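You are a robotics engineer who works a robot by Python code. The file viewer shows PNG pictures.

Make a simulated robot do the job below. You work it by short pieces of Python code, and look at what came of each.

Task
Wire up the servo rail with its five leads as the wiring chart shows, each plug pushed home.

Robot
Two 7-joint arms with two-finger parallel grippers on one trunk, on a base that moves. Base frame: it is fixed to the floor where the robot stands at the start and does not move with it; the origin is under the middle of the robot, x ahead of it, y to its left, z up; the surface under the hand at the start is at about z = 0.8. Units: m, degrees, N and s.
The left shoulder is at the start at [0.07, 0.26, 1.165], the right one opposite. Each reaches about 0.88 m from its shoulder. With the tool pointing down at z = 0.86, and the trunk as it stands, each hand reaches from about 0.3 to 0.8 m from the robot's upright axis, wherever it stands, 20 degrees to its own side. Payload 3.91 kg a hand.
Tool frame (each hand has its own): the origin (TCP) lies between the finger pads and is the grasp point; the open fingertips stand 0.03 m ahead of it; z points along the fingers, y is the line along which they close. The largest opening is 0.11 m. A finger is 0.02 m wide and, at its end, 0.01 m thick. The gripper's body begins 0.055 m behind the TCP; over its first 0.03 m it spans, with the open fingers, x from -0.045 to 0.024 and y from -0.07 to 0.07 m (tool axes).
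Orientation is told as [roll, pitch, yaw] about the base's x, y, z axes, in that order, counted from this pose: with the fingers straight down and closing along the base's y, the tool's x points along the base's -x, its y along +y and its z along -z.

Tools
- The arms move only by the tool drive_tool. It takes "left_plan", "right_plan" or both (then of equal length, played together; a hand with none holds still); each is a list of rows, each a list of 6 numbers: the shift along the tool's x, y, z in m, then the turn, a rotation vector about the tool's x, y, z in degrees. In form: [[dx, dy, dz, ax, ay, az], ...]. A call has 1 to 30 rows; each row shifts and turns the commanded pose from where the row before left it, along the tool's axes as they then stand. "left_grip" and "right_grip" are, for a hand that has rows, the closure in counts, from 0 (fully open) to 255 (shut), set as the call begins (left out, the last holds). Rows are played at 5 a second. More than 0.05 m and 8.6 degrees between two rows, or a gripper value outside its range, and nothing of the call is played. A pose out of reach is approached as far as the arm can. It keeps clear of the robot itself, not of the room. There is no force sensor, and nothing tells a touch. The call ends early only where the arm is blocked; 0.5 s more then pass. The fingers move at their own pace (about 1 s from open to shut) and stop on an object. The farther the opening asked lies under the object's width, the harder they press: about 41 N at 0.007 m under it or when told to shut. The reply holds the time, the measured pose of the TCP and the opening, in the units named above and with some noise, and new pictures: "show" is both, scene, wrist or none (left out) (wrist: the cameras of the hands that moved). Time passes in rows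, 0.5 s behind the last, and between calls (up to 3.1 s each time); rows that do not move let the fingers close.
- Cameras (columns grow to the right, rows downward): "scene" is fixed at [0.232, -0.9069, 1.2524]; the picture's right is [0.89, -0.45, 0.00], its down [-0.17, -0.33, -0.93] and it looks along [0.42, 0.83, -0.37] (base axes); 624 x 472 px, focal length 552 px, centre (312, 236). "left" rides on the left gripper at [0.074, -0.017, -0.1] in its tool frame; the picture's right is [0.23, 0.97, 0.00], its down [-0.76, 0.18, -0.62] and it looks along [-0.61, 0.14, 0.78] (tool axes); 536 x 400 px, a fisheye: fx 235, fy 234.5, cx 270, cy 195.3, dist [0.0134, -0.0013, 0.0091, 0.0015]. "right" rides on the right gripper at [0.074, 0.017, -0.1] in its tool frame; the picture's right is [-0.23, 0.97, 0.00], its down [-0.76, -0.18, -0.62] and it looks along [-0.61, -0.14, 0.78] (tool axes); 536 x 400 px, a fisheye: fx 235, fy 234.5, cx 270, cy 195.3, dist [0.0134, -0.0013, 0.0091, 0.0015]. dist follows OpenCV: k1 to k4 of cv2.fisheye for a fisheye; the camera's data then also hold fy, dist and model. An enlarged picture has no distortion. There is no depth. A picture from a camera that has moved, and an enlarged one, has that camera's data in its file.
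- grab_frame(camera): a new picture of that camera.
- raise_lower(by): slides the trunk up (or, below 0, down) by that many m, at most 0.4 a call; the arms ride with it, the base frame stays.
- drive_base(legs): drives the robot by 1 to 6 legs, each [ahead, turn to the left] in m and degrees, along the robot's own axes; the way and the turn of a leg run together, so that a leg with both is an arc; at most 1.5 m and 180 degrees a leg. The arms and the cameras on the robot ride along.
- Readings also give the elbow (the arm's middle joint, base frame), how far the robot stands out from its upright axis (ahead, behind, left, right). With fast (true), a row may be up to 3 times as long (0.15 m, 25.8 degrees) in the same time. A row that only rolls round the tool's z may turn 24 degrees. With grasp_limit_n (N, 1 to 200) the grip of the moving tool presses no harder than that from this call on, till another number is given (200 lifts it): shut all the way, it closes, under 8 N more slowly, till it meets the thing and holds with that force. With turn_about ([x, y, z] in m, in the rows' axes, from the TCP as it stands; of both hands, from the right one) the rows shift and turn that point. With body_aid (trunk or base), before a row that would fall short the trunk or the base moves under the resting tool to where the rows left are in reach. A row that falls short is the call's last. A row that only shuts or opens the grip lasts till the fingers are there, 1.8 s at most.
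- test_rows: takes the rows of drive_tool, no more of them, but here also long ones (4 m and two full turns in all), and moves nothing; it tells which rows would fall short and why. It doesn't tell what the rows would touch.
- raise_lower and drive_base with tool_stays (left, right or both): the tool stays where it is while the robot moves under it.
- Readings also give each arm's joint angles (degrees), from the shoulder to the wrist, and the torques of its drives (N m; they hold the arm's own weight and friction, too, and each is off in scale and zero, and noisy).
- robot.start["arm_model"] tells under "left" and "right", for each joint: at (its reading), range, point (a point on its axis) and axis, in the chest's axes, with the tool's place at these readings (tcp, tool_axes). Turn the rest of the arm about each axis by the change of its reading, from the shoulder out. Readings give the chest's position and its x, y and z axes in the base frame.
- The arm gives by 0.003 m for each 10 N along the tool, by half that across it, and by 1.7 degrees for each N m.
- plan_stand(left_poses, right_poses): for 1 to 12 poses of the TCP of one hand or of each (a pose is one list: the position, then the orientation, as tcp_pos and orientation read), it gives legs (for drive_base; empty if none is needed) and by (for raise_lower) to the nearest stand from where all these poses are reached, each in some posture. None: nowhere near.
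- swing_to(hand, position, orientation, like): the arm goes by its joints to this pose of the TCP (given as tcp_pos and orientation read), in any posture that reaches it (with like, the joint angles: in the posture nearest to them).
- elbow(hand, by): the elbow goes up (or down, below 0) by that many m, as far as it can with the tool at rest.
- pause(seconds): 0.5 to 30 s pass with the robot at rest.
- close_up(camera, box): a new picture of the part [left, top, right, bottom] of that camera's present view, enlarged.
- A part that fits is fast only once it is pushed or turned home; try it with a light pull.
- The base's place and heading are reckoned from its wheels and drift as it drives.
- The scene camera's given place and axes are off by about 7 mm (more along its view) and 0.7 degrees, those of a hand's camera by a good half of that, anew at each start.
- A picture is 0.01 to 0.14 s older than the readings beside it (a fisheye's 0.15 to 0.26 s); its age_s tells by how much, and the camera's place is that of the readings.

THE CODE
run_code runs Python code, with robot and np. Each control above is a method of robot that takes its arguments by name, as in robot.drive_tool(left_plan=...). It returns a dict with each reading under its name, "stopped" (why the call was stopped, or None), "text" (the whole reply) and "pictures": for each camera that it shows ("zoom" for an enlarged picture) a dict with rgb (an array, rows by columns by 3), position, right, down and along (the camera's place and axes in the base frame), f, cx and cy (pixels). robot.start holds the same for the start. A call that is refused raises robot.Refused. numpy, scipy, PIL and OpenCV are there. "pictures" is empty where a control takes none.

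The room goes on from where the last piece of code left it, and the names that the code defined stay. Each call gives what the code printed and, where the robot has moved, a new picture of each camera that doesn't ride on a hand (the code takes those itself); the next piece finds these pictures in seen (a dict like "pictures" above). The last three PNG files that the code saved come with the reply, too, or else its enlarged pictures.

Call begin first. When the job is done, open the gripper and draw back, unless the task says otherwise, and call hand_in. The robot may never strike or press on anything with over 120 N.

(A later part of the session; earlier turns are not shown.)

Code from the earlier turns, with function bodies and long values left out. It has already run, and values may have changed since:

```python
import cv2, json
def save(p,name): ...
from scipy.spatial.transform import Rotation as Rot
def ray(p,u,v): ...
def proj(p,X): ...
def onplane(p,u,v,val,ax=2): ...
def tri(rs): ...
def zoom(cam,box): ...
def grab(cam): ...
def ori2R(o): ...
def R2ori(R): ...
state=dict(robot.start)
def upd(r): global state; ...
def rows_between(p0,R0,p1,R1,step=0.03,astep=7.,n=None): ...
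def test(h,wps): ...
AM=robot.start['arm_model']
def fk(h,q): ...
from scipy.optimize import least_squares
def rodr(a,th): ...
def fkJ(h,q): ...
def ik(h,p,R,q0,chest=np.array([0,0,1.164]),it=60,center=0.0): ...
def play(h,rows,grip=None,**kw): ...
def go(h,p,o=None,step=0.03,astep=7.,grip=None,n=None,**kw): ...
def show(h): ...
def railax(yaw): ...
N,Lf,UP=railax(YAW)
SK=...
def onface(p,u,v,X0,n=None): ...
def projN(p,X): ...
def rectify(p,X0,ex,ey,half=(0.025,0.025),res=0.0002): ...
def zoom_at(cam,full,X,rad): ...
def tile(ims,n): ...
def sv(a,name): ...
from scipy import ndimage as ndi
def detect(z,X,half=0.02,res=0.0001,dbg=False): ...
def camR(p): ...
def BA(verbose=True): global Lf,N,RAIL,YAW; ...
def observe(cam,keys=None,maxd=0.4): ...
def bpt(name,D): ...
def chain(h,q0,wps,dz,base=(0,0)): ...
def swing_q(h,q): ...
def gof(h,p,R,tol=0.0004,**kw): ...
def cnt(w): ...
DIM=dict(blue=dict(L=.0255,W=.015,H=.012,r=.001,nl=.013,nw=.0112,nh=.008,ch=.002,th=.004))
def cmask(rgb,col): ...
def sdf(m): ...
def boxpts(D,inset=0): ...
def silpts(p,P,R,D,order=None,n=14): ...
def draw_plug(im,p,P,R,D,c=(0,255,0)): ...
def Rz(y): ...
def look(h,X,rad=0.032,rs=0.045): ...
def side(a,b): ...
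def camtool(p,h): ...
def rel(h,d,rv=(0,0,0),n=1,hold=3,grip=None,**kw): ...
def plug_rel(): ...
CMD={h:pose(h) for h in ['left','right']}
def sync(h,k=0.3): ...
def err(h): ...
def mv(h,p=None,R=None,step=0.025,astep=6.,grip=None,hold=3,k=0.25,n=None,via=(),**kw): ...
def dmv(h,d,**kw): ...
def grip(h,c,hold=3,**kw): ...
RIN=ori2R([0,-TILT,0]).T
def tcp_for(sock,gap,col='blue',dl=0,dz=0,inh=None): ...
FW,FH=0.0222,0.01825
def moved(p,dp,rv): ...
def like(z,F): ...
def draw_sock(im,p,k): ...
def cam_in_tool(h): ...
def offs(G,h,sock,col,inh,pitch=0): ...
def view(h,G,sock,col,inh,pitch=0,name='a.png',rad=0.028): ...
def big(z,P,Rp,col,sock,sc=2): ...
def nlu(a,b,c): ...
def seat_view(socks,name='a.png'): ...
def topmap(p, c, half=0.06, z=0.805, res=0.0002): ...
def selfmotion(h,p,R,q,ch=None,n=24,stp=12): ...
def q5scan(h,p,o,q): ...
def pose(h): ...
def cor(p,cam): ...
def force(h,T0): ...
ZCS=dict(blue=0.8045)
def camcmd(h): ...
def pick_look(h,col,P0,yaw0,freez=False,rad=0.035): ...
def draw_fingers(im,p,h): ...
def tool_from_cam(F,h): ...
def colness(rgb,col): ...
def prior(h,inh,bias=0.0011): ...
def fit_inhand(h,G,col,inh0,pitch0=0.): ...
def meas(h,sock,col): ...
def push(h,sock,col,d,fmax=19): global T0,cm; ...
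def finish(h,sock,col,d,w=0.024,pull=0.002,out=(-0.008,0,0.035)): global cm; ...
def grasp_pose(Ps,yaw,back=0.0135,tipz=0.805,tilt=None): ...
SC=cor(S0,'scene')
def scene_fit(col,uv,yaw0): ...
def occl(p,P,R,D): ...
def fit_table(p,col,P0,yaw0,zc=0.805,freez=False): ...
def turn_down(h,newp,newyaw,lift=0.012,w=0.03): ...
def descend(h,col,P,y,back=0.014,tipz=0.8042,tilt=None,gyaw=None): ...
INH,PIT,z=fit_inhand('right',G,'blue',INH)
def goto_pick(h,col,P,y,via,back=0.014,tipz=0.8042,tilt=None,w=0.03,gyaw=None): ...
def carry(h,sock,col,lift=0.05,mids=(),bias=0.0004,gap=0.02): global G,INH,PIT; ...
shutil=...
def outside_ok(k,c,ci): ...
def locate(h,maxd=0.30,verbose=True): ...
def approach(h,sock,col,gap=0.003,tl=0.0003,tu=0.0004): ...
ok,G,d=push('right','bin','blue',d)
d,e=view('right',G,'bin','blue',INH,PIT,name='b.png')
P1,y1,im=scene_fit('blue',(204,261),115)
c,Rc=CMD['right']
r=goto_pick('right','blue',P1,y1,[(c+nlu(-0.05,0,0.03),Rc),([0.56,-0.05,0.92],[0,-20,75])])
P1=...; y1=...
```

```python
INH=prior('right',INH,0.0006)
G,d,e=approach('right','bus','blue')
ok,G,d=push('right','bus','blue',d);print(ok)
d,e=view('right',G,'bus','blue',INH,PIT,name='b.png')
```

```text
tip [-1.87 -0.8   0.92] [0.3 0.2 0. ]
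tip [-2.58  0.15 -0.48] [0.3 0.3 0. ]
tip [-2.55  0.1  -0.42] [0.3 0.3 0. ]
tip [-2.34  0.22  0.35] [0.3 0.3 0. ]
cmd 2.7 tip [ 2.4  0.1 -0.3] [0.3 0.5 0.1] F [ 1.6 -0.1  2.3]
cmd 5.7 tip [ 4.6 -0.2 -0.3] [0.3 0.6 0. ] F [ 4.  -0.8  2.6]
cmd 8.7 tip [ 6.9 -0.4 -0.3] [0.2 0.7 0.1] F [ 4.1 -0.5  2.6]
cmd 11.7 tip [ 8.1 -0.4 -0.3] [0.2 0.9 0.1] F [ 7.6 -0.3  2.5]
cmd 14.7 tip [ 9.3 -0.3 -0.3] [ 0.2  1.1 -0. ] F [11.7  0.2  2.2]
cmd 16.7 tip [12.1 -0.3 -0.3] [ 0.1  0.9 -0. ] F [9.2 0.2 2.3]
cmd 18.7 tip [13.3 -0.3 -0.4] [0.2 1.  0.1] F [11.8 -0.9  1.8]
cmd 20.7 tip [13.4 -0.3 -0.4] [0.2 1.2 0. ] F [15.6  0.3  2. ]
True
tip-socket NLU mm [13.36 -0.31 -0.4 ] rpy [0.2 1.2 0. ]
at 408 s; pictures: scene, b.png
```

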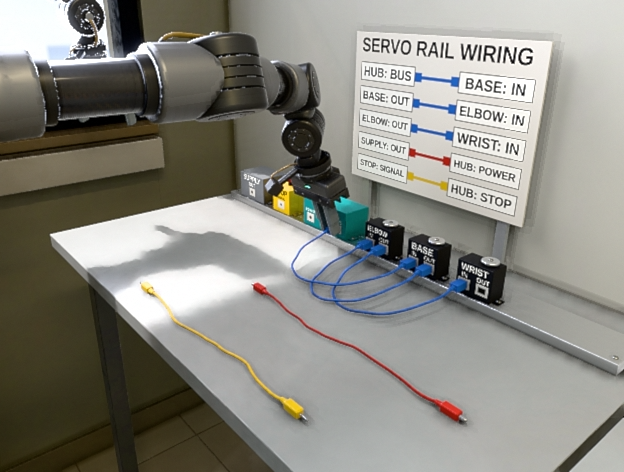

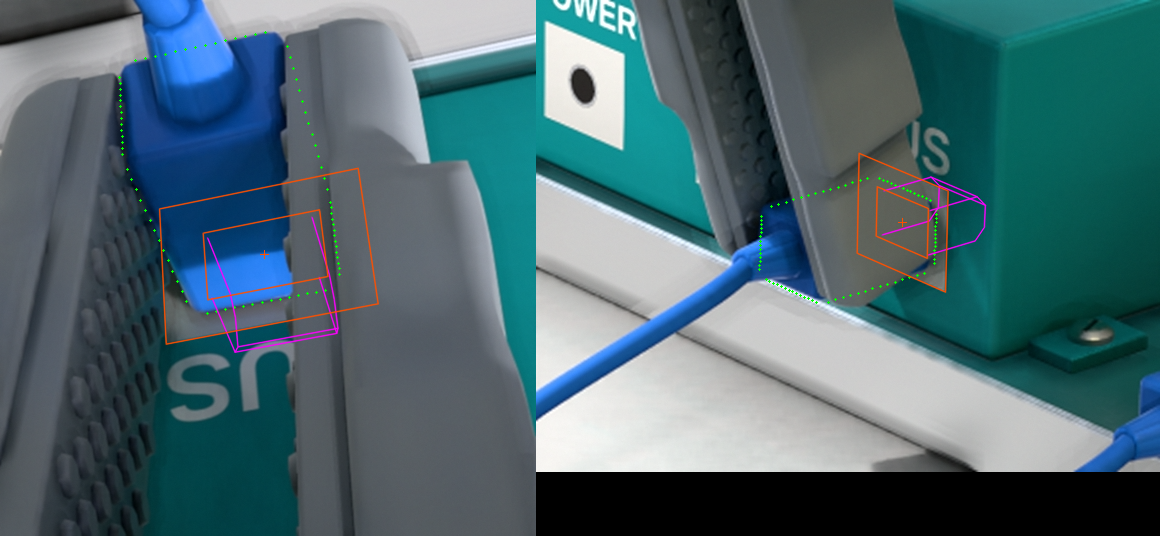

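```python
finish('right','bus','blue',d);seat_view([('bus','blue')],'b.png')
c,Rc=CMD['right'];mv('right',c+nlu(-0.05,0,0.03),hold=0,k=0)
VW={}
for col,uv in (('red',(260,289)),('yellow',(148,288))):
    c0=onplane(SC,*uv,0.806);VW[col]=[c0]
    for off,o in [([0,0,0.06],[0,-5,30]),([0,0,0.06],[0,-25,100]),([0,0,0.06],[0,0,180])] if col=='red' else [([0,0,0.06],[0,0,170]),([0,0,0.06],[0,-25,105]),([0,0,0.06],[0,-5,60])]:
        t=test('right',[(c0+off,o)])
        if 'every' not in t: print(t);continue
        mv('right',c0+off,o,grip=cnt(0.06),hold=4,k=0.4,astep=8);show('right')
        F=camcmd('right');VW[col].append(like(zoom_at('right',F,c0,0.036),F))
sv(tile([v['rgb'] for col in VW for v in VW[col][1:]],3),'a.png')
```

```text
cmd 11.4 tip [13.3 -0.3 -0.3] [ 0.2  0.2 -0.1] F [-6.2 -2.2  4.7]
cmd 15.4 tip [13.3 -0.3 -0.3] [0.3 0.6 0. ] F [ 4.6 -0.5  1.9]
right [ 0.7147 -0.0244  0.8997] [-0.1, -19.9, 12.5] w 0.0236 q [95.4, 4.3, -106.6, 55.7, -65.6, -0.9, 136.5] t 413.8
right [ 0.5347 -0.1315  0.8668] [0.2, -5.0, 29.6] w 0.0598 q [97.5, 26.7, -108.1, 105.0, -71.0, -1.2, 143.4] t 417.5
right [ 0.5361 -0.1293  0.8665] [0.0, -25.2, 100.2] w 0.0598 q [95.0, 38.5, -109.3, 102.2, -51.4, 13.2, 61.3] t 420.4
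right [ 0.5354 -0.1319  0.8656] [0.2, -0.1, 180.0] w 0.0598 q [106.8, 20.1, -125.1, 102.6, -58.6, 9.3, -4.3] t 423.5
right [ 0.3672 -0.0432  0.8655] [-0.3, 0.0, 170.2] w 0.0598 q [105.2, 5.5, -116.6, 128.5, -60.9, -3.2, 44.1] t 426.1
right [ 0.3686 -0.0438  0.8676] [-0.1, -24.8, 105.0] w 0.0598 q [95.8, 27.0, -112.6, 131.3, -46.2, -9.2, 88.3] t 428.7
right [ 0.3686 -0.042   0.8648] [-0.2, -5.0, 60.2] w 0.0598 q [104.3, 7.5, -115.6, 131.2, -60.9, -8.7, 154.7] t 431.0
at 431 s; pictures: scene, b.png, a.png
```

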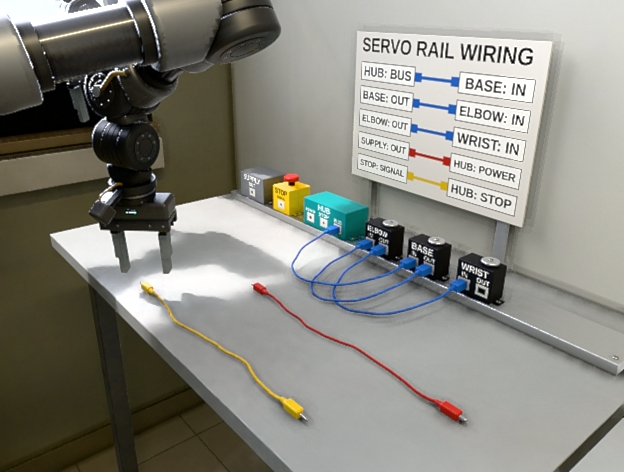

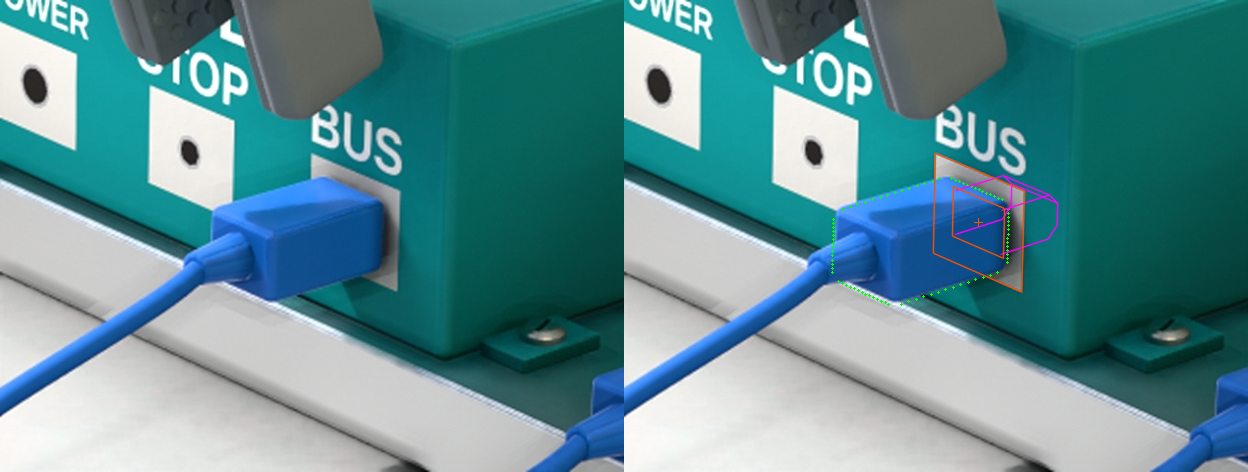

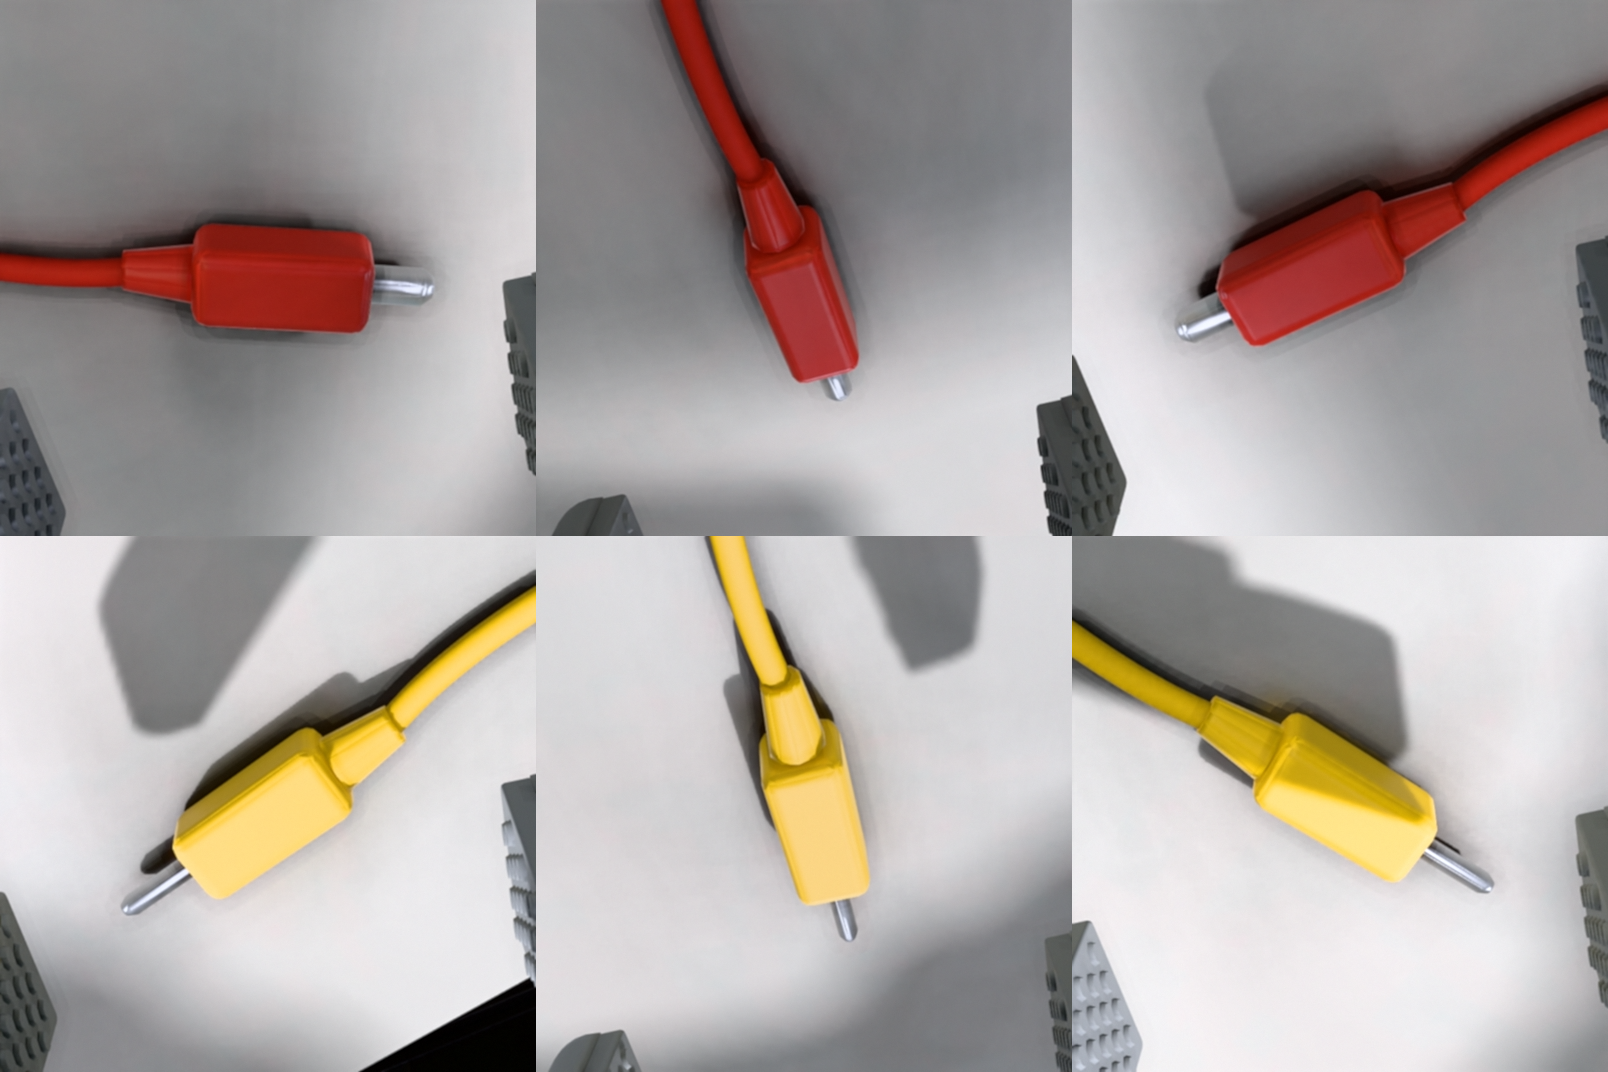

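```python
DIM['red']=dict(L=.026,W=.012,H=.012,r=.0016,nl=.010,nr=.00275,ch=.002)
DIM['yellow']=dict(L=.026,W=.012,H=.012,r=.0016,nl=.012,nr=.00175,ch=.0015)
ZCS.update(red=0.804,yellow=0.8035)
tips=dict(red=[(434,289),None,(1176-1072,336)],yellow=[(122,912-536),None,(1494-1072,890-536)])
ims=[];FITS={}
for col,yw0 in (('red',100),('yellow',105)):
    c0=VW[col][0];VV=VW[col][1:];sds=[sdf(cmask(v['rgb'],col)) for v in VV]
    f=[fit_table(v,col,c0+railax(yw0)[0]*0.013,yw0,zc=ZCS[col]) for v in VV];print(f)
    x=np.r_[f[0][0],f[0][1],.026,.012,.012,.0016,np.zeros(9)]
    mk=lambda x:dict(DIM[col],L=x[4],W=x[5],H=x[6],r=x[7])
    for sc in (8,3,1):
        info=[]
        for i,v in enumerate(VV):
            P=x[:3]+x[8+3*i:11+3*i];uv,order=silpts(v,P,Rz(x[3]),mk(x));hs=occl(v,P,Rz(x[3]),mk(x))
            info.append((order,np.array([all(cv2.pointPolygonTest(h_,(float(u[0]),float(u[1])),True)<-3 for h_ in hs) for u in uv])))
        def res(x):
            r=[]
            for i,v in enumerate(VV):
                uv,_=silpts(v,x[:3]+x[8+3*i:11+3*i],Rz(x[3]),mk(x),info[i][0]);uv=uv[info[i][1]]
                r+=list(ndi.map_coordinates(sds[i],[uv[:,1],uv[:,0]],order=1,mode='nearest'))
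            return np.r_[r,np.repeat(x[8:]/0.002,9),np.repeat([(x[7]-.0016)/0.0005,(x[5]-x[6])/0.0003],9)]
        s2=least_squares(res,x,x_scale=np.r_[.001,.001,.001,2,np.ones(13)*.001],loss='cauchy',f_scale=sc);x=s2.x
    print(col,x[:4],x[4:8]*1e3,x[8:].reshape(3,3)*1e3,np.median(np.abs(s2.fun[:-99])))
    DIM[col]=mk(x);ZCS[col]=x[2];FITS[col]=(x[:3].copy(),x[3]);nls=[]
    for i,v in enumerate(VV):
        if tips[col][i]:
            P=x[:3]+x[8+3*i:11+3*i];ll=np.arange(0.005,0.02,0.00005);u=projN(v,P+ll[:,None]*railax(x[3])[0]);dd=np.linalg.norm(u-tips[col][i],axis=1);nls.append(ll[dd.argmin()]);print('nl',ll[dd.argmin()],dd.min())
    DIM[col]['nl']=float(np.mean(nls))
    ims+=[draw_plug(v['rgb'].copy(),v,x[:3]+x[8+3*i:11+3*i],Rz(x[3]),DIM[col])[100:436,80:480] for i,v in enumerate(VV)]
sv(tile(ims,3),'a.png')
```

```text
[(array([ 0.5314, -0.117 ,  0.804 ]), np.float64(102.44371769427575), 0.619063732496565), (array([ 0.5341, -0.1176,  0.804 ]), np.float64(98.80463088387583), 1.546613352680863), (array([ 0.5345, -0.1151,  0.804 ]), np.float64(105.34686827322277), 1.6625770245770402)]
red [  0.5331  -0.114    0.8    102.4701] [25.9458 11.7362 11.9705  1.6844] [[-0.5484 -2.4098  1.0731]
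 [ 0.1816  1.7974 -1.284 ]
 [ 0.3396 -0.0112  0.0757]] 0.5425406447684704
nl 0.00994999999999997 2.2275132265616677
nl 0.010549999999999966 5.3561720573645575
[(array([ 0.3661, -0.0296,  0.8035]), np.float64(105.44589269694411), 1.2785454741899094), (array([ 0.3652, -0.0322,  0.8035]), np.float64(101.45556860727321), 1.116480445723534), (array([ 0.3637, -0.0329,  0.8035]), np.float64(103.20325476004946), 1.3102408834772012)]
yellow [  0.3647  -0.0291   0.8    103.258 ] [25.488  11.8093 11.8778  1.5891] [[ 0.1288  0.7243 -0.5057]
 [-0.1636  0.37   -0.038 ]
 [ 0.0342 -1.8832  0.5526]] 0.44696321973001574
nl 0.015249999999999937 0.9566897057987008
nl 0.015499999999999937 2.3161212471701553
at 431 s; pictures: a.png
```

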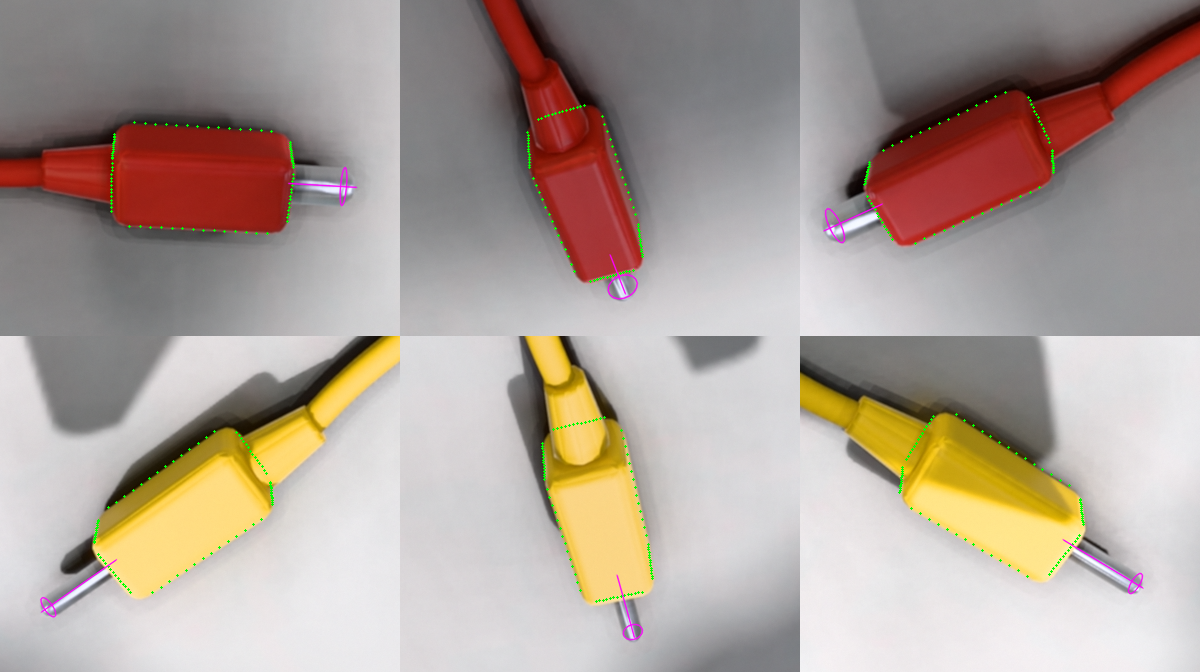

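```python
DIM['red'].update(L=.0254,W=.0116,H=.0116,r=.0016,nl=.010);DIM['yellow'].update(L=.0252,W=.0116,H=.0116,r=.0016,nl=.015)
ZCS.update(red=0.8033,yellow=0.8028)
P1=np.array([0.5335,-0.1165,0.8033]);y1=102.5
c,Rc=CMD['right']
r=goto_pick('right','red',P1,y1,[(c+[0.05,-0.03,0.02],[0,-12,80])],w=0.026,tipz=0.8038)
if r: P1,y1,INH0=r
```

```text
every row is in reach
right [ 0.5389 -0.1398  0.8618] [0.2, -20.0, 102.5] w 0.0257 q [101.3, 34.2, -120.1, 101.5, -47.5, 14.7, 61.9] t 434.4
fit [ 0.5337 -0.1183  0.8033] 101.5 0.86
(array([ 0.3,  0.9, -0.4]), array([-0. ,  0.1,  0.1]))
fit [ 0.5335 -0.1178  0.8033] 101.4 0.97
(array([1. , 0.7, 0.8]), array([-0. ,  0.2, -0.3]))
final fit [ 0.533  -0.1148  0.8016] 102.7 0.87 inh [-15.2211  -0.1147  37.9269]
at 437 s; pictures: scene, a.png
```

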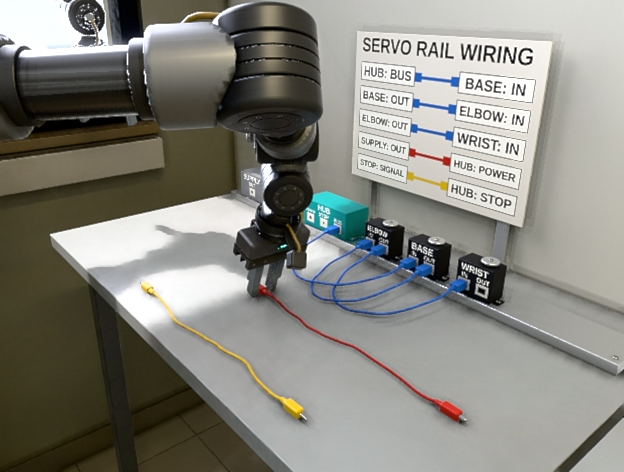

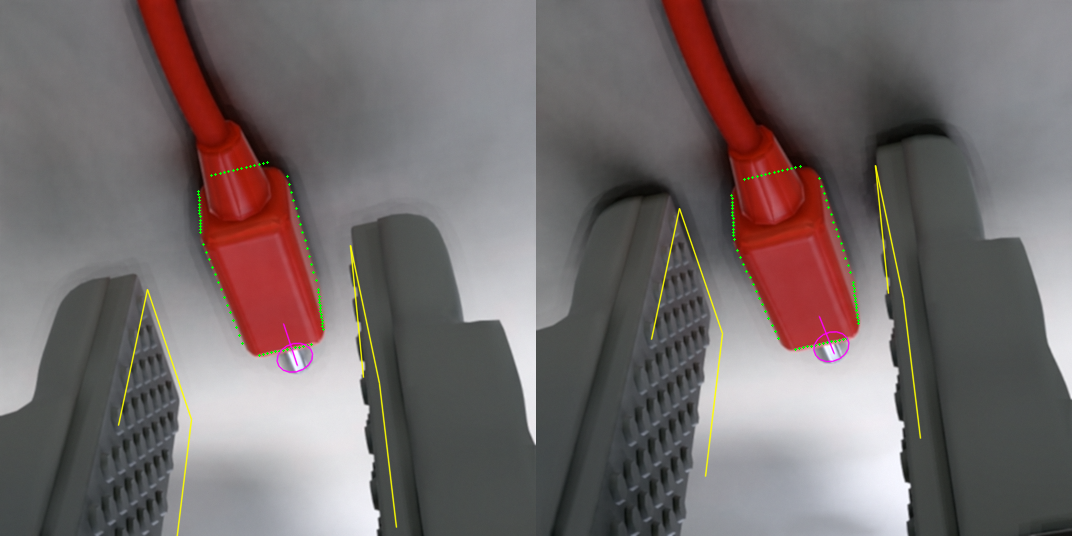

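```python
T0=np.array(state['right_joint torques']);z0=CMD['right'][0][2]
for i in range(6):
    dmv('right',[0,0,-0.001],k=0,hold=4)
    P,y,e,z=pick_look('right','red',P1,y1,freez=False)
    t,R=CMD['right'];f=force('right',T0)
    print('tipz cmd',round(t[2]-0.0282,4),'F',f,'plug along',round((P-P1)@railax(y1)[0]*1e3,2),err('right')[0])
    if f[2]<-4: break
sv(z['rgb'],'a.png')
```

```text
tipz cmd 0.8028 F [-0.2 -0.1  0.5] plug along -3.57 [1.  0.7 1.8]
tipz cmd 0.8018 F [ 0.4 -0.  -2.1] plug along -4.97 [1.  0.7 2.7]
tipz cmd 0.8008 F [ 0.5  0.5 -4.4] plug along -6.28 [0.9 0.7 3.7]
at 441 s; pictures: scene, a.png
```

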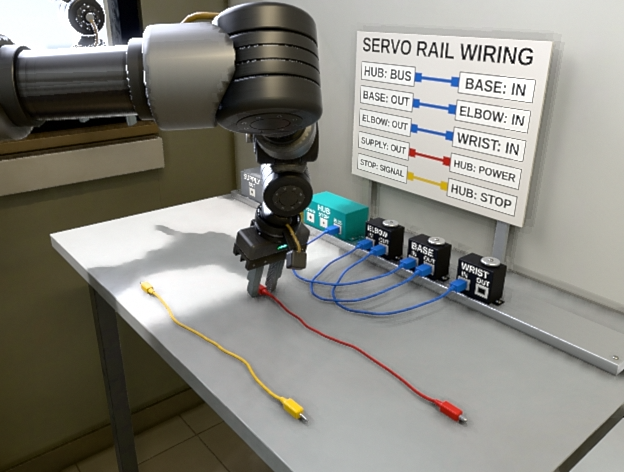

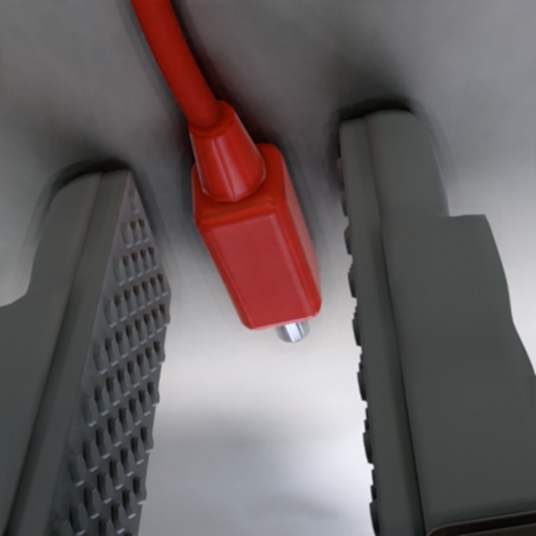

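```python
dmv('right',[0,0,0.0032],k=0,hold=4);print(force('right',T0),err('right'))
grip('right',255,hold=6);show('right')
c,Rc=CMD['right'];tgt=np.array([0.475,0.11,c[2]])
print(test('right',[(c+[0,0,0.012],R2ori(Rc)),(tgt+[0,0,0.012],R2ori(Rc)),(tgt,R2ori(Rc))]))
F=camcmd('right');zr=like(zoom_at('right',F,c+Rc@INH0,0.03),F)
mv('right',tgt+[0,0,0.012],Rc,via=[(c+[0,0,0.012],Rc)],step=0.012,k=0.3);print(err('right'))
mv('right',tgt+[0,0,0.001],Rc,step=0.004,k=0);print(err('right'))
grip('right',cnt(0.03),hold=4)
dmv('right',[0,0,0.05],step=0.012);show('right')
mv('right',[0.52,-0.3,1.0],[0,-20,40],via=[([0.5,-0.05,0.95],[0,-20,85])],astep=8);show('right')
save(zr,'a.png')
```

```text
[0.2 0.1 0.4] (array([ 0.9, -0.2,  0. ]), array([-0. ,  0.1, -0.2]))
right [ 0.5377 -0.141   0.8328] [0.1, -20.0, 101.1] w 0.0107 q [97.5, 34.2, -120.2, 100.3, -45.9, 11.7, 61.3] t 443.8
every row is in reach
(array([0.4, 1.4, 1.4]), array([-0. ,  0.1, -0.2]))
(array([ 1.5,  0.5, -0.3]), array([-0. ,  0.1, -0.2]))
right [0.4754 0.1108 0.885 ] [0.2, -20.0, 101.1] w 0.0307 q [99.0, 2.7, -109.1, 94.5, -50.5, 8.5, 88.8] t 453.9
right [ 0.5187 -0.3008  0.9987] [0.2, -20.2, 40.2] w 0.0307 q [118.9, 61.6, -110.9, 122.0, -68.4, 5.3, 116.7] t 458.4
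at 458 s; pictures: scene, a.png
```

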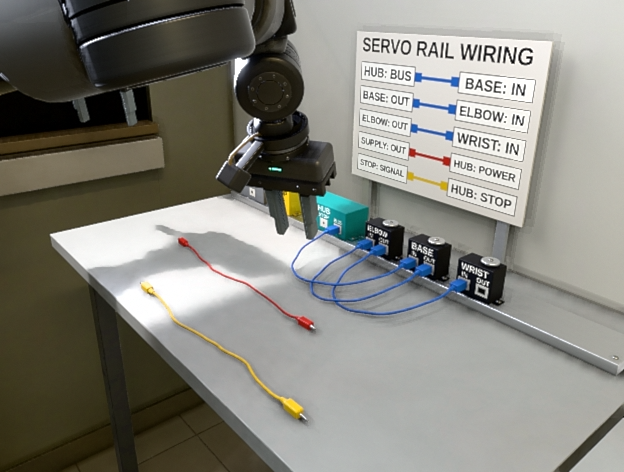

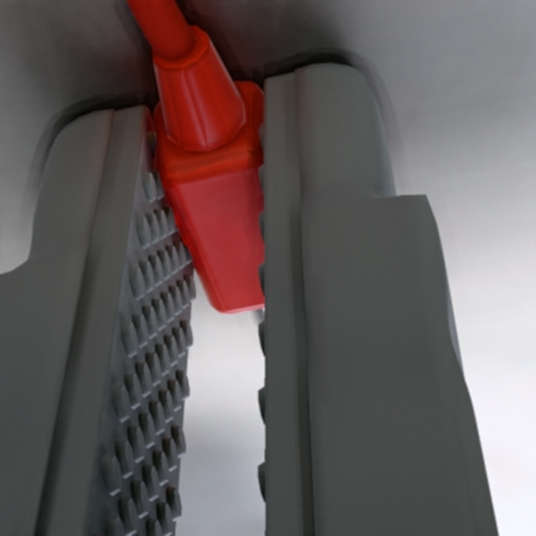

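```python
mv('right',[0.50,-0.33,1.13],[0,0,15],astep=8);show('right')
P1,y1,im=scene_fit('red',(183,242),101);sv(im,'b.png')
upd(robot.pause(seconds=0.5));CMD['left']=pose('left');show('left')
gp,gR=grasp_pose(P1,y1,0.014,0.804)
INH=np.array([-0.0135,0,0.035]);p,R=tcp_for('sup',0.02,'red');p2,_=tcp_for('stop',0.02,'yellow')
print(test('left',[(gp+[0,0,0.1],R2ori(gR)),(gp,R2ori(gR)),(gp+[0,0,0.05],R2ori(gR)),(p-N*0.03+[0,0,0.03],R2ori(R)),(p,R2ori(R)),(p+N*0.04,R2ori(R)),(p,R2ori(R)),(p2,R2ori(R)),(p2+N*0.044,R2ori(R))]))
```

```text
right [ 0.4997 -0.3326  1.1299] [0.2, 0.0, 14.9] w 0.0307 q [147.5, 42.2, -134.3, 106.7, -78.9, 37.5, 132.6] t 460.5
scene fit [0.4722 0.1409 0.8033] 100.3 0.76
left [0.3875 0.3595 1.0412] [-0.1, -9.9, 45.3] w 0.1099 q [141.5, 40.5, -131.0, 133.8, -67.7, 16.1, -146.8] t 461.0
left hand would fall short: row 4, 5, 6, 7, 8, 9 (row 4: joint 3, 7 at its end (1 is at the shoulder); short by 0.012 m and 5.0 degrees; another posture of the arm reaches the last pose; with body_aid the robot looks for a place from which the rows are in reach)
at 461 s; pictures: scene, b.png
```

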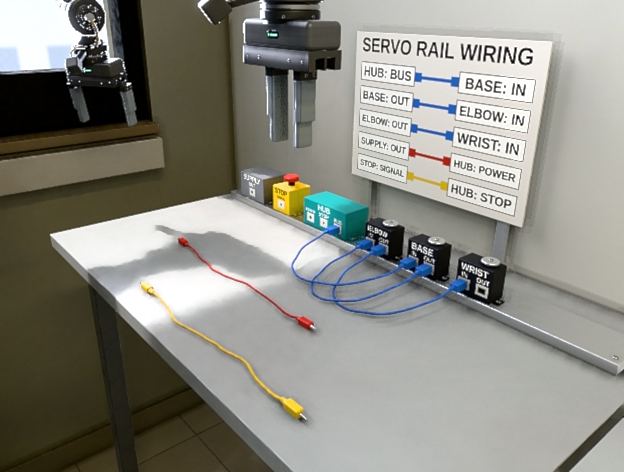

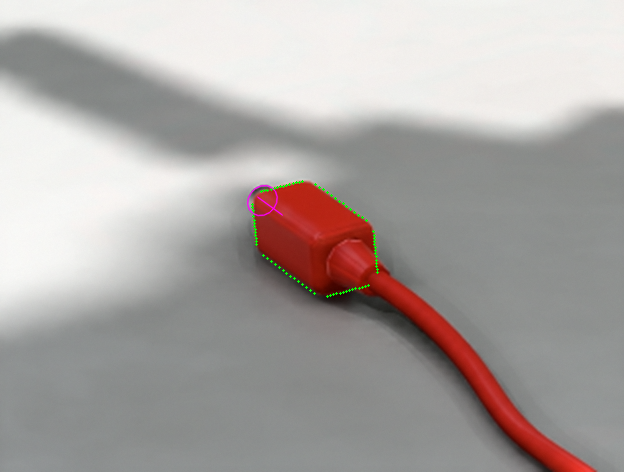

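```python
def selfmotion(h,p,R,q,n=24,stp=12,dz=0,head=None):
    hd=state['robot x, y, heading'][2] if head is None else head
    ch=np.array([0,0,state['chest position'][2]+dz]);p=Rz(-hd)@p;R=Rz(-hd)@R
    q,e,mg,el=ik(h,p,R,q,ch);out=[(q,e,el)]
    for sg in(1,-1):
        qq=q.copy();prev=None;o=[]
        for i in range(n):
            nv=np.linalg.svd(fkJ(h,qq)[2])[2][-1]
            nv*=sg*np.sign(nv[2]) if prev is None else np.sign(nv@prev)
            prev=nv;qq,e,mg,el=ik(h,p,R,qq+nv*stp,ch,it=8)
            if e>0.002: break
            o.append((qq,e,el))
        out=out+o if sg>0 else o[::-1]+out
    for qq,e,el in out: print(qq.round(0),round(e,4),el.round(2))
rng0=[list(r) for r in AM['left']['range']]
AM['left']['range'][6]=[-260,172]
for pp in (p,p2):
    selfmotion('left',pp,R,[110,15,-130,95,-50,-8,-172]);print()
AM['left']['range']=rng0
```

```text
[ 111.   10. -147.   87.  -35.    3. -185.] 0.0019 [0.43 0.31 1.27]
[ 110.   12. -143.   87.  -40.    2. -187.] 0.0 [0.43 0.32 1.26]
[ 107.   15. -135.   86.  -46.   -1. -191.] 0.0 [0.43 0.34 1.25]
[ 103.   17. -127.   85.  -53.   -4. -195.] 0.0 [0.43 0.35 1.23]
[ 100.   20. -119.   84.  -59.   -7. -199.] 0.0 [0.43 0.36 1.21]
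[  96.   21. -111.   82.  -64.  -11. -202.] 0.0 [0.43 0.37 1.19]
[  92.   23. -103.   81.  -70.  -15. -205.] 0.0 [0.43 0.38 1.16]
[  88.   23.  -95.   80.  -75.  -19. -208.] 0.0 [0.43 0.38 1.14]
[  83.   23.  -86.   78.  -80.  -24. -211.] 0.0 [0.43 0.38 1.12]
[  80.   23.  -78.   77.  -84.  -28. -213.] 0.0014 [0.43 0.38 1.1 ]

[ 109.   -6. -146.   77.  -37.   10. -176.] 0.0 [0.43 0.21 1.26]
[ 107.   -3. -139.   76.  -44.    7. -180.] 0.0 [0.44 0.22 1.25]
[ 104.   -0. -132.   74.  -50.    4. -185.] 0.0 [0.44 0.24 1.23]
[ 101.    2. -124.   73.  -57.    0. -190.] 0.0 [0.45 0.25 1.21]
[  97.    4. -117.   71.  -62.   -4. -194.] 0.0 [0.45 0.26 1.2 ]
[  94.    5. -109.   70.  -68.   -9. -198.] 0.0 [0.45 0.27 1.18]
[  90.    6. -101.   68.  -73.  -14. -202.] 0.0 [0.45 0.27 1.16]
[  87.    7.  -93.   66.  -77.  -20. -205.] 0.0 [0.45 0.27 1.14]
[  83.    7.  -85.   64.  -81.  -26. -209.] 0.0 [0.45 0.27 1.12]
at 461 s; pictures: none, as the robot has not moved
```

```python
c,Rc=CMD['left']
via=[([0.45,0.25,0.98],[0,0,100]),([0.46,0.2,0.95],[0,0,190]),([0.47,0.15,0.92],[0,0,270])]
gp,gR=grasp_pose(P1,y1,0.0127,0.8025,'rev')
tg=np.array([0.535,0.19,gp[2]+0.015])
print(test('left',via+[(gp,R2ori(gR)),(tg,[0,0,165]),(tg,[0,0,260]),(tg,[0,-10,340]),(tg,[0,-20,25]),(p,R2ori(R)),(p+N*0.04,R2ori(R))]))
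mv('left',gp+[0,0,0.03],gR,via=via,grip=cnt(0.034),astep=8,hold=4,k=0.6);show('left')
P1,y1,e,z=pick_look('left','red',P1,y1);print(P1,y1,e)
sv(draw_fingers(draw_plug(z['rgb'].copy(),z,P1,Rz(y1),DIM['red']),z,'left'),'a.png')
```

```text
left hand would fall short: row 8, 9 (row 8: joint 5, 7 at its end (1 is at the shoulder); short by 0.002 m and 17.0 degrees; another posture of the arm reaches the last pose; with body_aid the robot looks for a place from which the rows are in reach)
left [0.4734 0.1292 0.8606] [0.0, -0.1, -79.5] w 0.0343 q [99.6, 10.4, -111.7, 102.6, -68.5, 5.0, 96.2] t 468.7
[0.4698 0.1357 0.8033] 100.36208837647598 0.8090504925156634
at 469 s; pictures: scene, a.png
```

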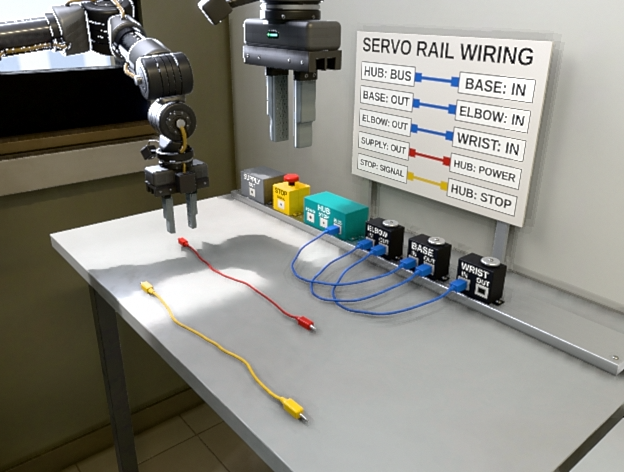

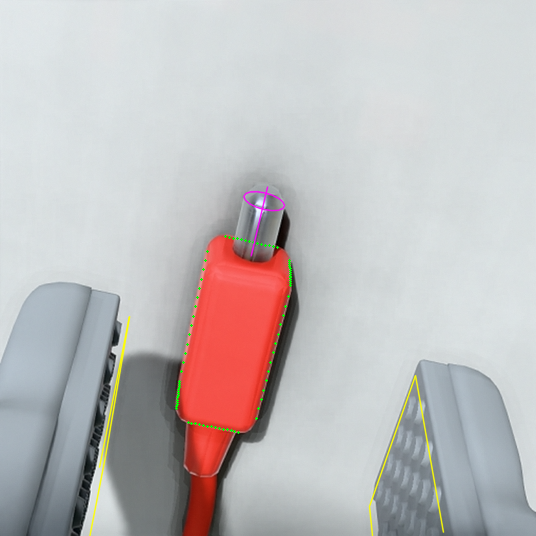

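```python
tg=nlu(0.61,0.10,gp[2]);print(tg)
gq,gQ=grasp_pose(tg+N*0.013,8,0.014,0.804)
print(test('left',[(gp,R2ori(gR)),(tg+[0,0,.015],[0,0,215]),(tg+[0,0,.015],[0,0,150]),(tg,[0,0,150]),(tg+[0,0,.05],[0,0,220]),(tg+[0,0,.05],[0,-10,320]),(gq+[0,0,.03],R2ori(gQ)),(gq,R2ori(gQ)),(gq+[0,0,.04],R2ori(gQ)),(p,R2ori(R)),(p+N*0.04,R2ori(R))]))
r=descend('left','red',P1,y1,back=0.0127,tipz=0.8025,tilt='rev')
if r: P1,y1,INH0=r
```

```text
[0.5739 0.2297 0.8325]
every row is in reach
fit [0.4699 0.1355 0.8033] 100.2 0.81
(array([-0.8,  0.9, -1.3]), array([-0.1, -0. , -0.2]))
fit [0.4698 0.1361 0.8033] 100.8 0.73
(array([ 0.2, -0.1, -0.9]), array([0.1, 0.1, 0.2]))
final fit [0.4698 0.1353 0.8022] 99.7 0.85 inh [11.8448 -0.2045 30.2729]
at 472 s; pictures: scene, a.png
```

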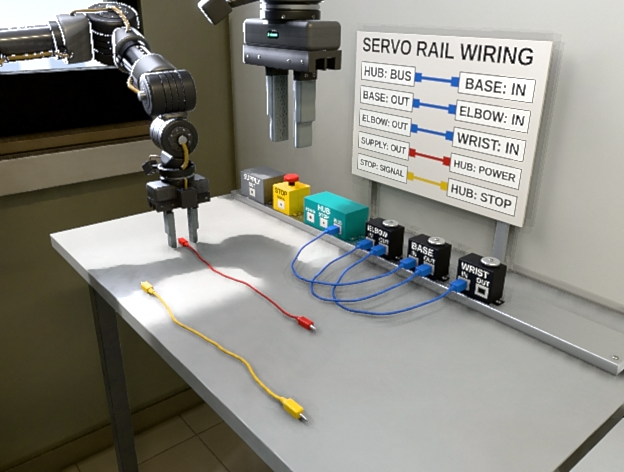

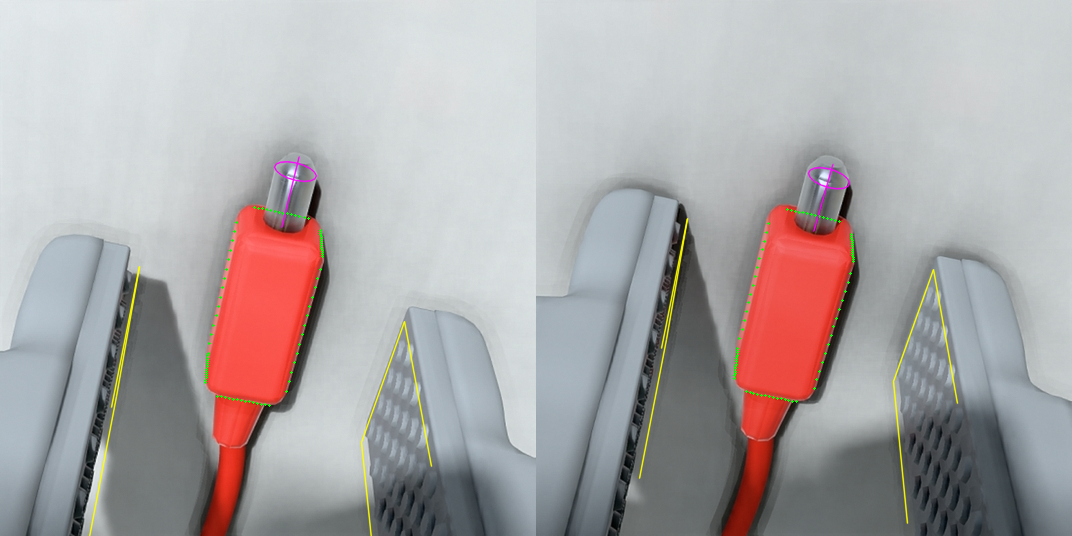

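```python
Pn=turn_down('left',tg[:2],-25,lift=0.012,w=0.03)
Pn=Pn*[1,1,0]+[0,0,.8033]
F=camcmd('left');z=like(zoom_at('left',F,Pn,0.06),F);save(z,'a.png')
```

```text
left [0.4732 0.1236 0.8328] [-0.1, 0.1, -79.1] w 0.0109 q [97.3, 8.9, -113.8, 100.7, -66.5, 3.0, 96.3] t 473.5
(array([ 0.2, -0.7,  0.2]), array([ 0.2,  0.1, -0. ]))
left [0.5742 0.2283 0.8684] [-0.1, -0.2, 155.0] w 0.0311 q [103.5, 13.9, -124.5, 81.1, -61.2, 17.5, -52.9] t 484.6
at 485 s; pictures: scene, a.png
```

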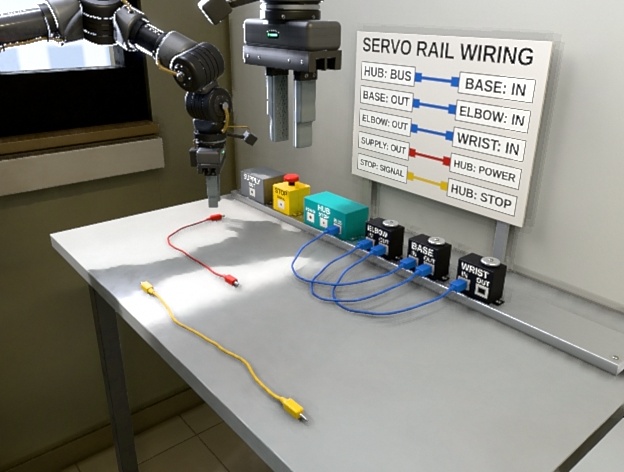

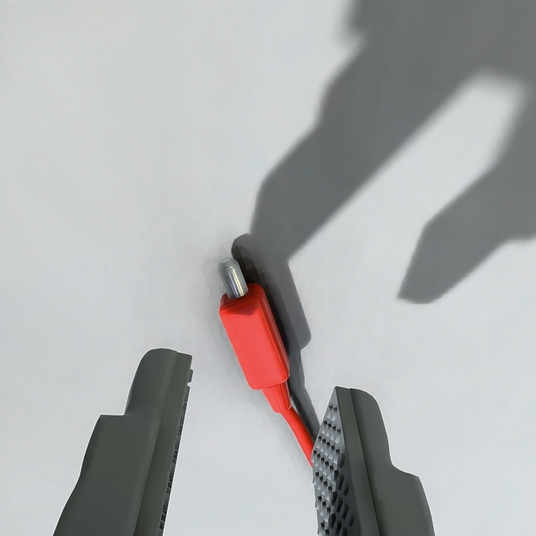

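```python
c=onplane(z,253,335,0.805);P1,y1,e=fit_table(z,'red',c+railax(7)[0]*0.0127,7,zc=ZCS['red']);print(P1,y1,e)
c=CMD['left'][0]
via=[(c+[-0.0,0,0.03],[0,0,200]),(c+[-0.0,0,0.03],[0,-5,280]),(c+[-0.01,0,0.02],[0,-15,340])]
r=goto_pick('left','red',P1,y1,via,w=0.026,tipz=0.8052,back=0.0138)
def touch(h):
    T0=np.array(state[h+'_joint torques'])
    for i in range(6):
        dmv(h,[0,0,-0.0008],k=0,hold=3);f=force(h,T0);print('tipz',round(CMD[h][0][2]-0.0282,4),f,err(h)[0])
        if f[2]<-2.2: break
if r:
    P1,y1,INH0=r;touch('left')
```

```text
[0.59   0.2303 0.8033] 5.560197981624646 0.8884594794444631
every row is in reach
left [0.5669 0.2284 0.8629] [0.2, -20.1, 5.6] w 0.0258 q [92.1, 24.2, -103.1, 98.6, -72.2, -19.3, 163.3] t 494.0
fit [0.5878 0.2314 0.8033] 7.7 0.39
(array([-0.1, -0.4, -0.1]), array([-0. ,  0.1, -0.1]))
fit [0.5887 0.2316 0.8033] 8.4 0.88
(array([-0.8, -0.4, -1. ]), array([-0.1,  0.2,  0.1]))
final fit [0.5879 0.2312 0.8044] 7.9 0.68 inh [-11.9355  -0.3157  35.1528]
tipz 0.8044 [ 0.5  0.1 -0.1] [-0.8 -0.4 -0.2]
tipz 0.8036 [-0.3  0.1 -2. ] [ 0.5 -0.2 -0.3]
tipz 0.8028 [ 1.4 -0.7 -3.7] [ 0.5 -0.3  0.5]
at 500 s; pictures: scene, a.png
```

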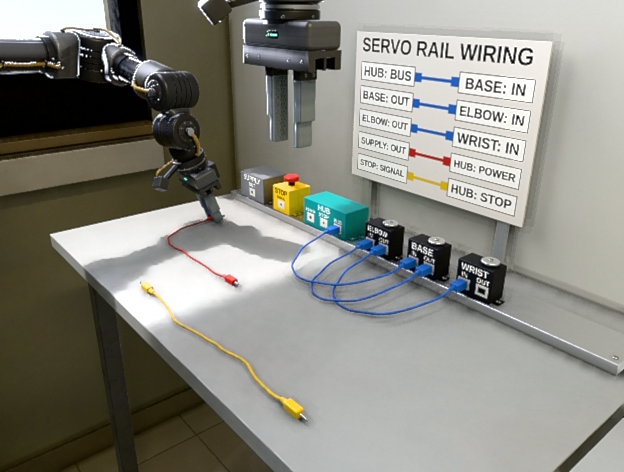

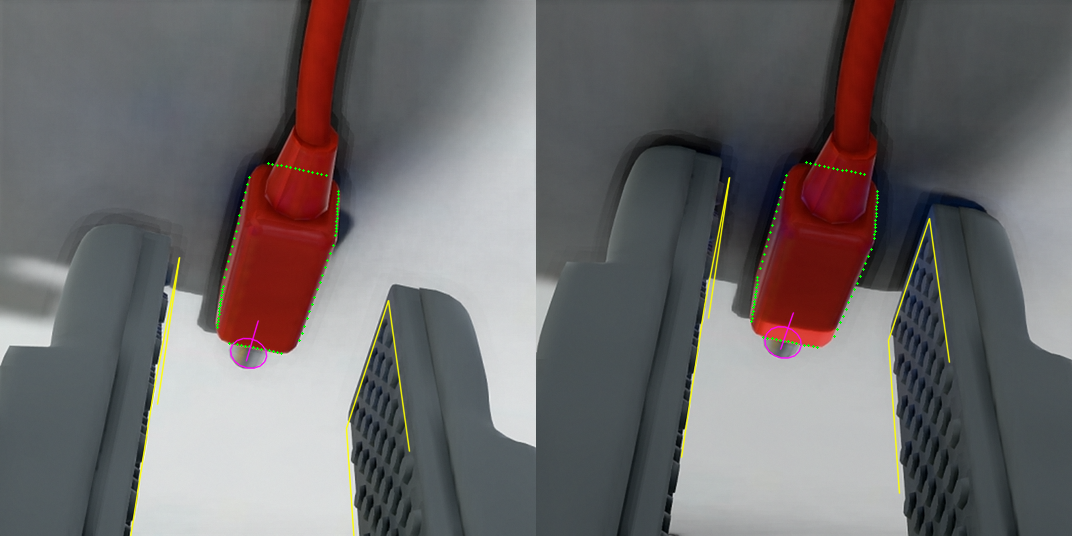

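```python
def fit_inhand(h,G,col,inh0,pitch0=0.):
    D=DIM[col];t,R=tool_from_cam(G,h)
    z=like(zoom_at(h,G,t+R@(inh0+RIN[:,0]*-0.005),0.03),G)
    C=ndi.gaussian_filter(colness(z['rgb'],col),1.2)
    vd=inh0-cam_in_tool(h)[0];vd/=np.linalg.norm(vd);ud=np.cross(vd,[0,1,0]);ud/=np.linalg.norm(ud)
    if (R@ud)[2]<0: ud=-ud
    Rp=R@RIN@Rot.from_euler('y',pitch0,degrees=True).as_matrix();sg=1 if h=='right' else -1
    ss=np.arange(-0.003,0.00301,0.00002);r=D['r']*(1-.707)
    X=t+R@inh0+np.array([[-r,-sg*yy,D['H']/2-r] for yy in np.linspace(0.001,D['W']/2-0.002,12)])@Rp.T
    pp=projN(z,X[:,None]+ss[None,:,None]*(R@ud))
    g=-np.gradient(ndi.map_coordinates(C,[pp[...,1],pp[...,0]],order=1,mode='nearest'),axis=1)
    o=ss[np.median(g,0).argmax()];inh=inh0+ud*o
    print('inhand',(inh*1e3).round(2),'front edge shift',round(o*1e3,2),'up',round(inh@RIN[:,2]*1e3,2))
    return inh,pitch0,z
def regrip_fit(h,col,P,y,gyaw=None):
    P,y,e,z=pick_look(h,col,P,y,freez=True);t,R=CMD[h];yy=y if gyaw is None else gyaw;hl=DIM[col]['L']/2
    inh=R.T@(P-railax(y)[0]*hl+railax(yy)[0]*hl-t);print('fit',P,round(y,1),round(e,2),'inh',inh*1e3,'up',inh@RIN[:,2]*1e3);return inh
dmv('left',[0,0,0.001],k=0,hold=4)
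INH0=regrip_fit('left','red',P1,y1)
carry('left','sup','red',lift=0.04)
```

```text
fit [0.5877 0.2312 0.804 ] 7.8 0.86 inh [-12.0422  -0.2918  34.1401] up -27.962486439272343
left [0.5655 0.2283 0.8316] [-0.1, -19.8, 8.6] w 0.0108 q [88.6, 23.6, -103.8, 96.6, -70.6, -22.0, 164.7] t 502.8
every row is in reach
left [0.6316 0.2656 0.8619] [0.1, -19.7, 12.4] w 0.0108 q [91.9, 22.3, -103.2, 80.3, -69.6, -14.1, 154.3] t 506.5
(array([ 0.2,  0.6, -0.7]), array([ 0. ,  0.2, -0.1]))
locate {'sup': 21, 'stop': 48, 'pw': 48} shift NLU [-0.1 -1.1  1.7] rot [0.06 0.08 0.14] med 0.042
inhand [-11.96   0.    33.71] front edge shift 0.18 up -27.59
tip-socket NLU mm [-19.24  -0.95   0.3 ] rpy [-0.   0.3  0.2]
at 507 s; pictures: scene, a.png, b.png
```

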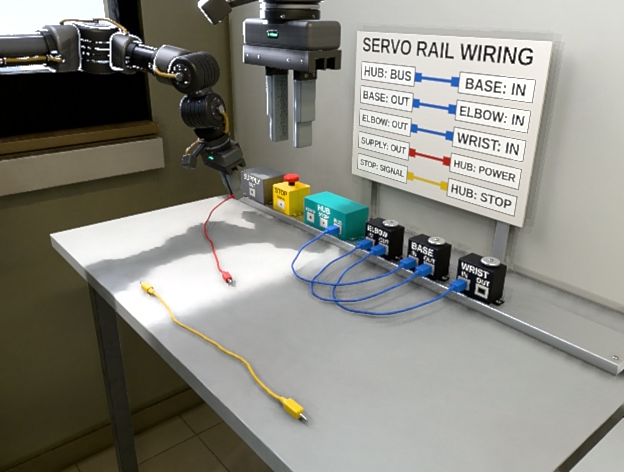

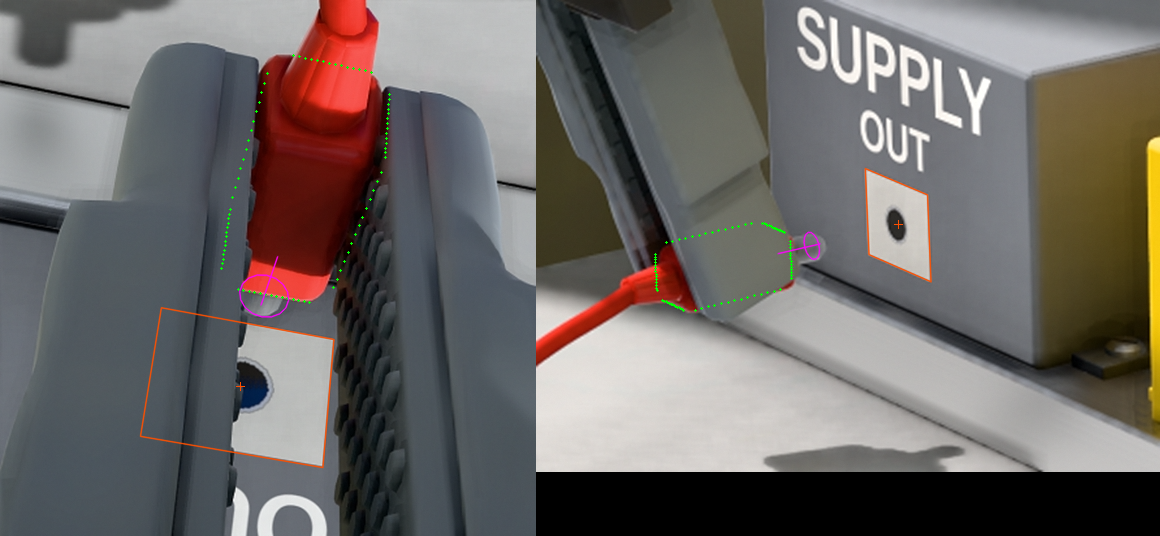

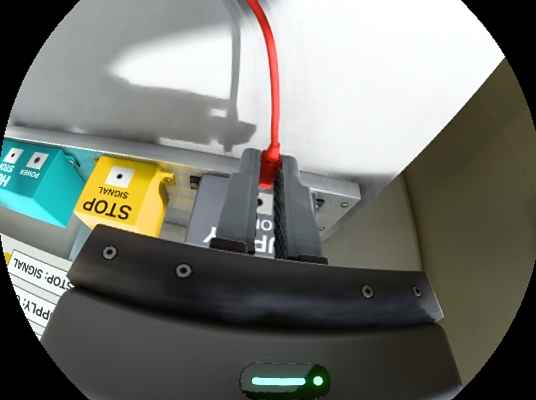

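```python
def big2(h,sock,col,name='a.png'):
    d,e,P,Rp=offs(G,h,sock,col,INH,PIT);print('tip',(d*1e3).round(2))
    z=like(zoom_at(h,G,P,0.01),G);zs=cor(zoom_at('scene',SC,P,0.01),'scene')
    def crop(z,X,sc,half=330):
        im=big(z,P,Rp,col,sock,sc);u=(projN(z,X)*sc).astype(int);im=np.pad(im,((half,half),(half,half),(0,0)))
        print([((projN(z,P+v*0.001)-projN(z,P))*sc).round(1).tolist() for v in (N,Lf,UP)])
        return im[u[1]:u[1]+2*half,u[0]:u[0]+2*half]
    sv(side(crop(z,P-N*0.002,2),crop(zs,P-N*0.003,3)),name)
big2('left','sup','red')
```

```text
tip [-19.24  -0.95   0.3 ]
[[-4.9, 14.2], [25.3, 4.8], [-2.4, 21.3]]
[[12.8, -3.0], [-8.3, -3.7], [-0.7, -14.4]]
at 507 s; pictures: a.png
```

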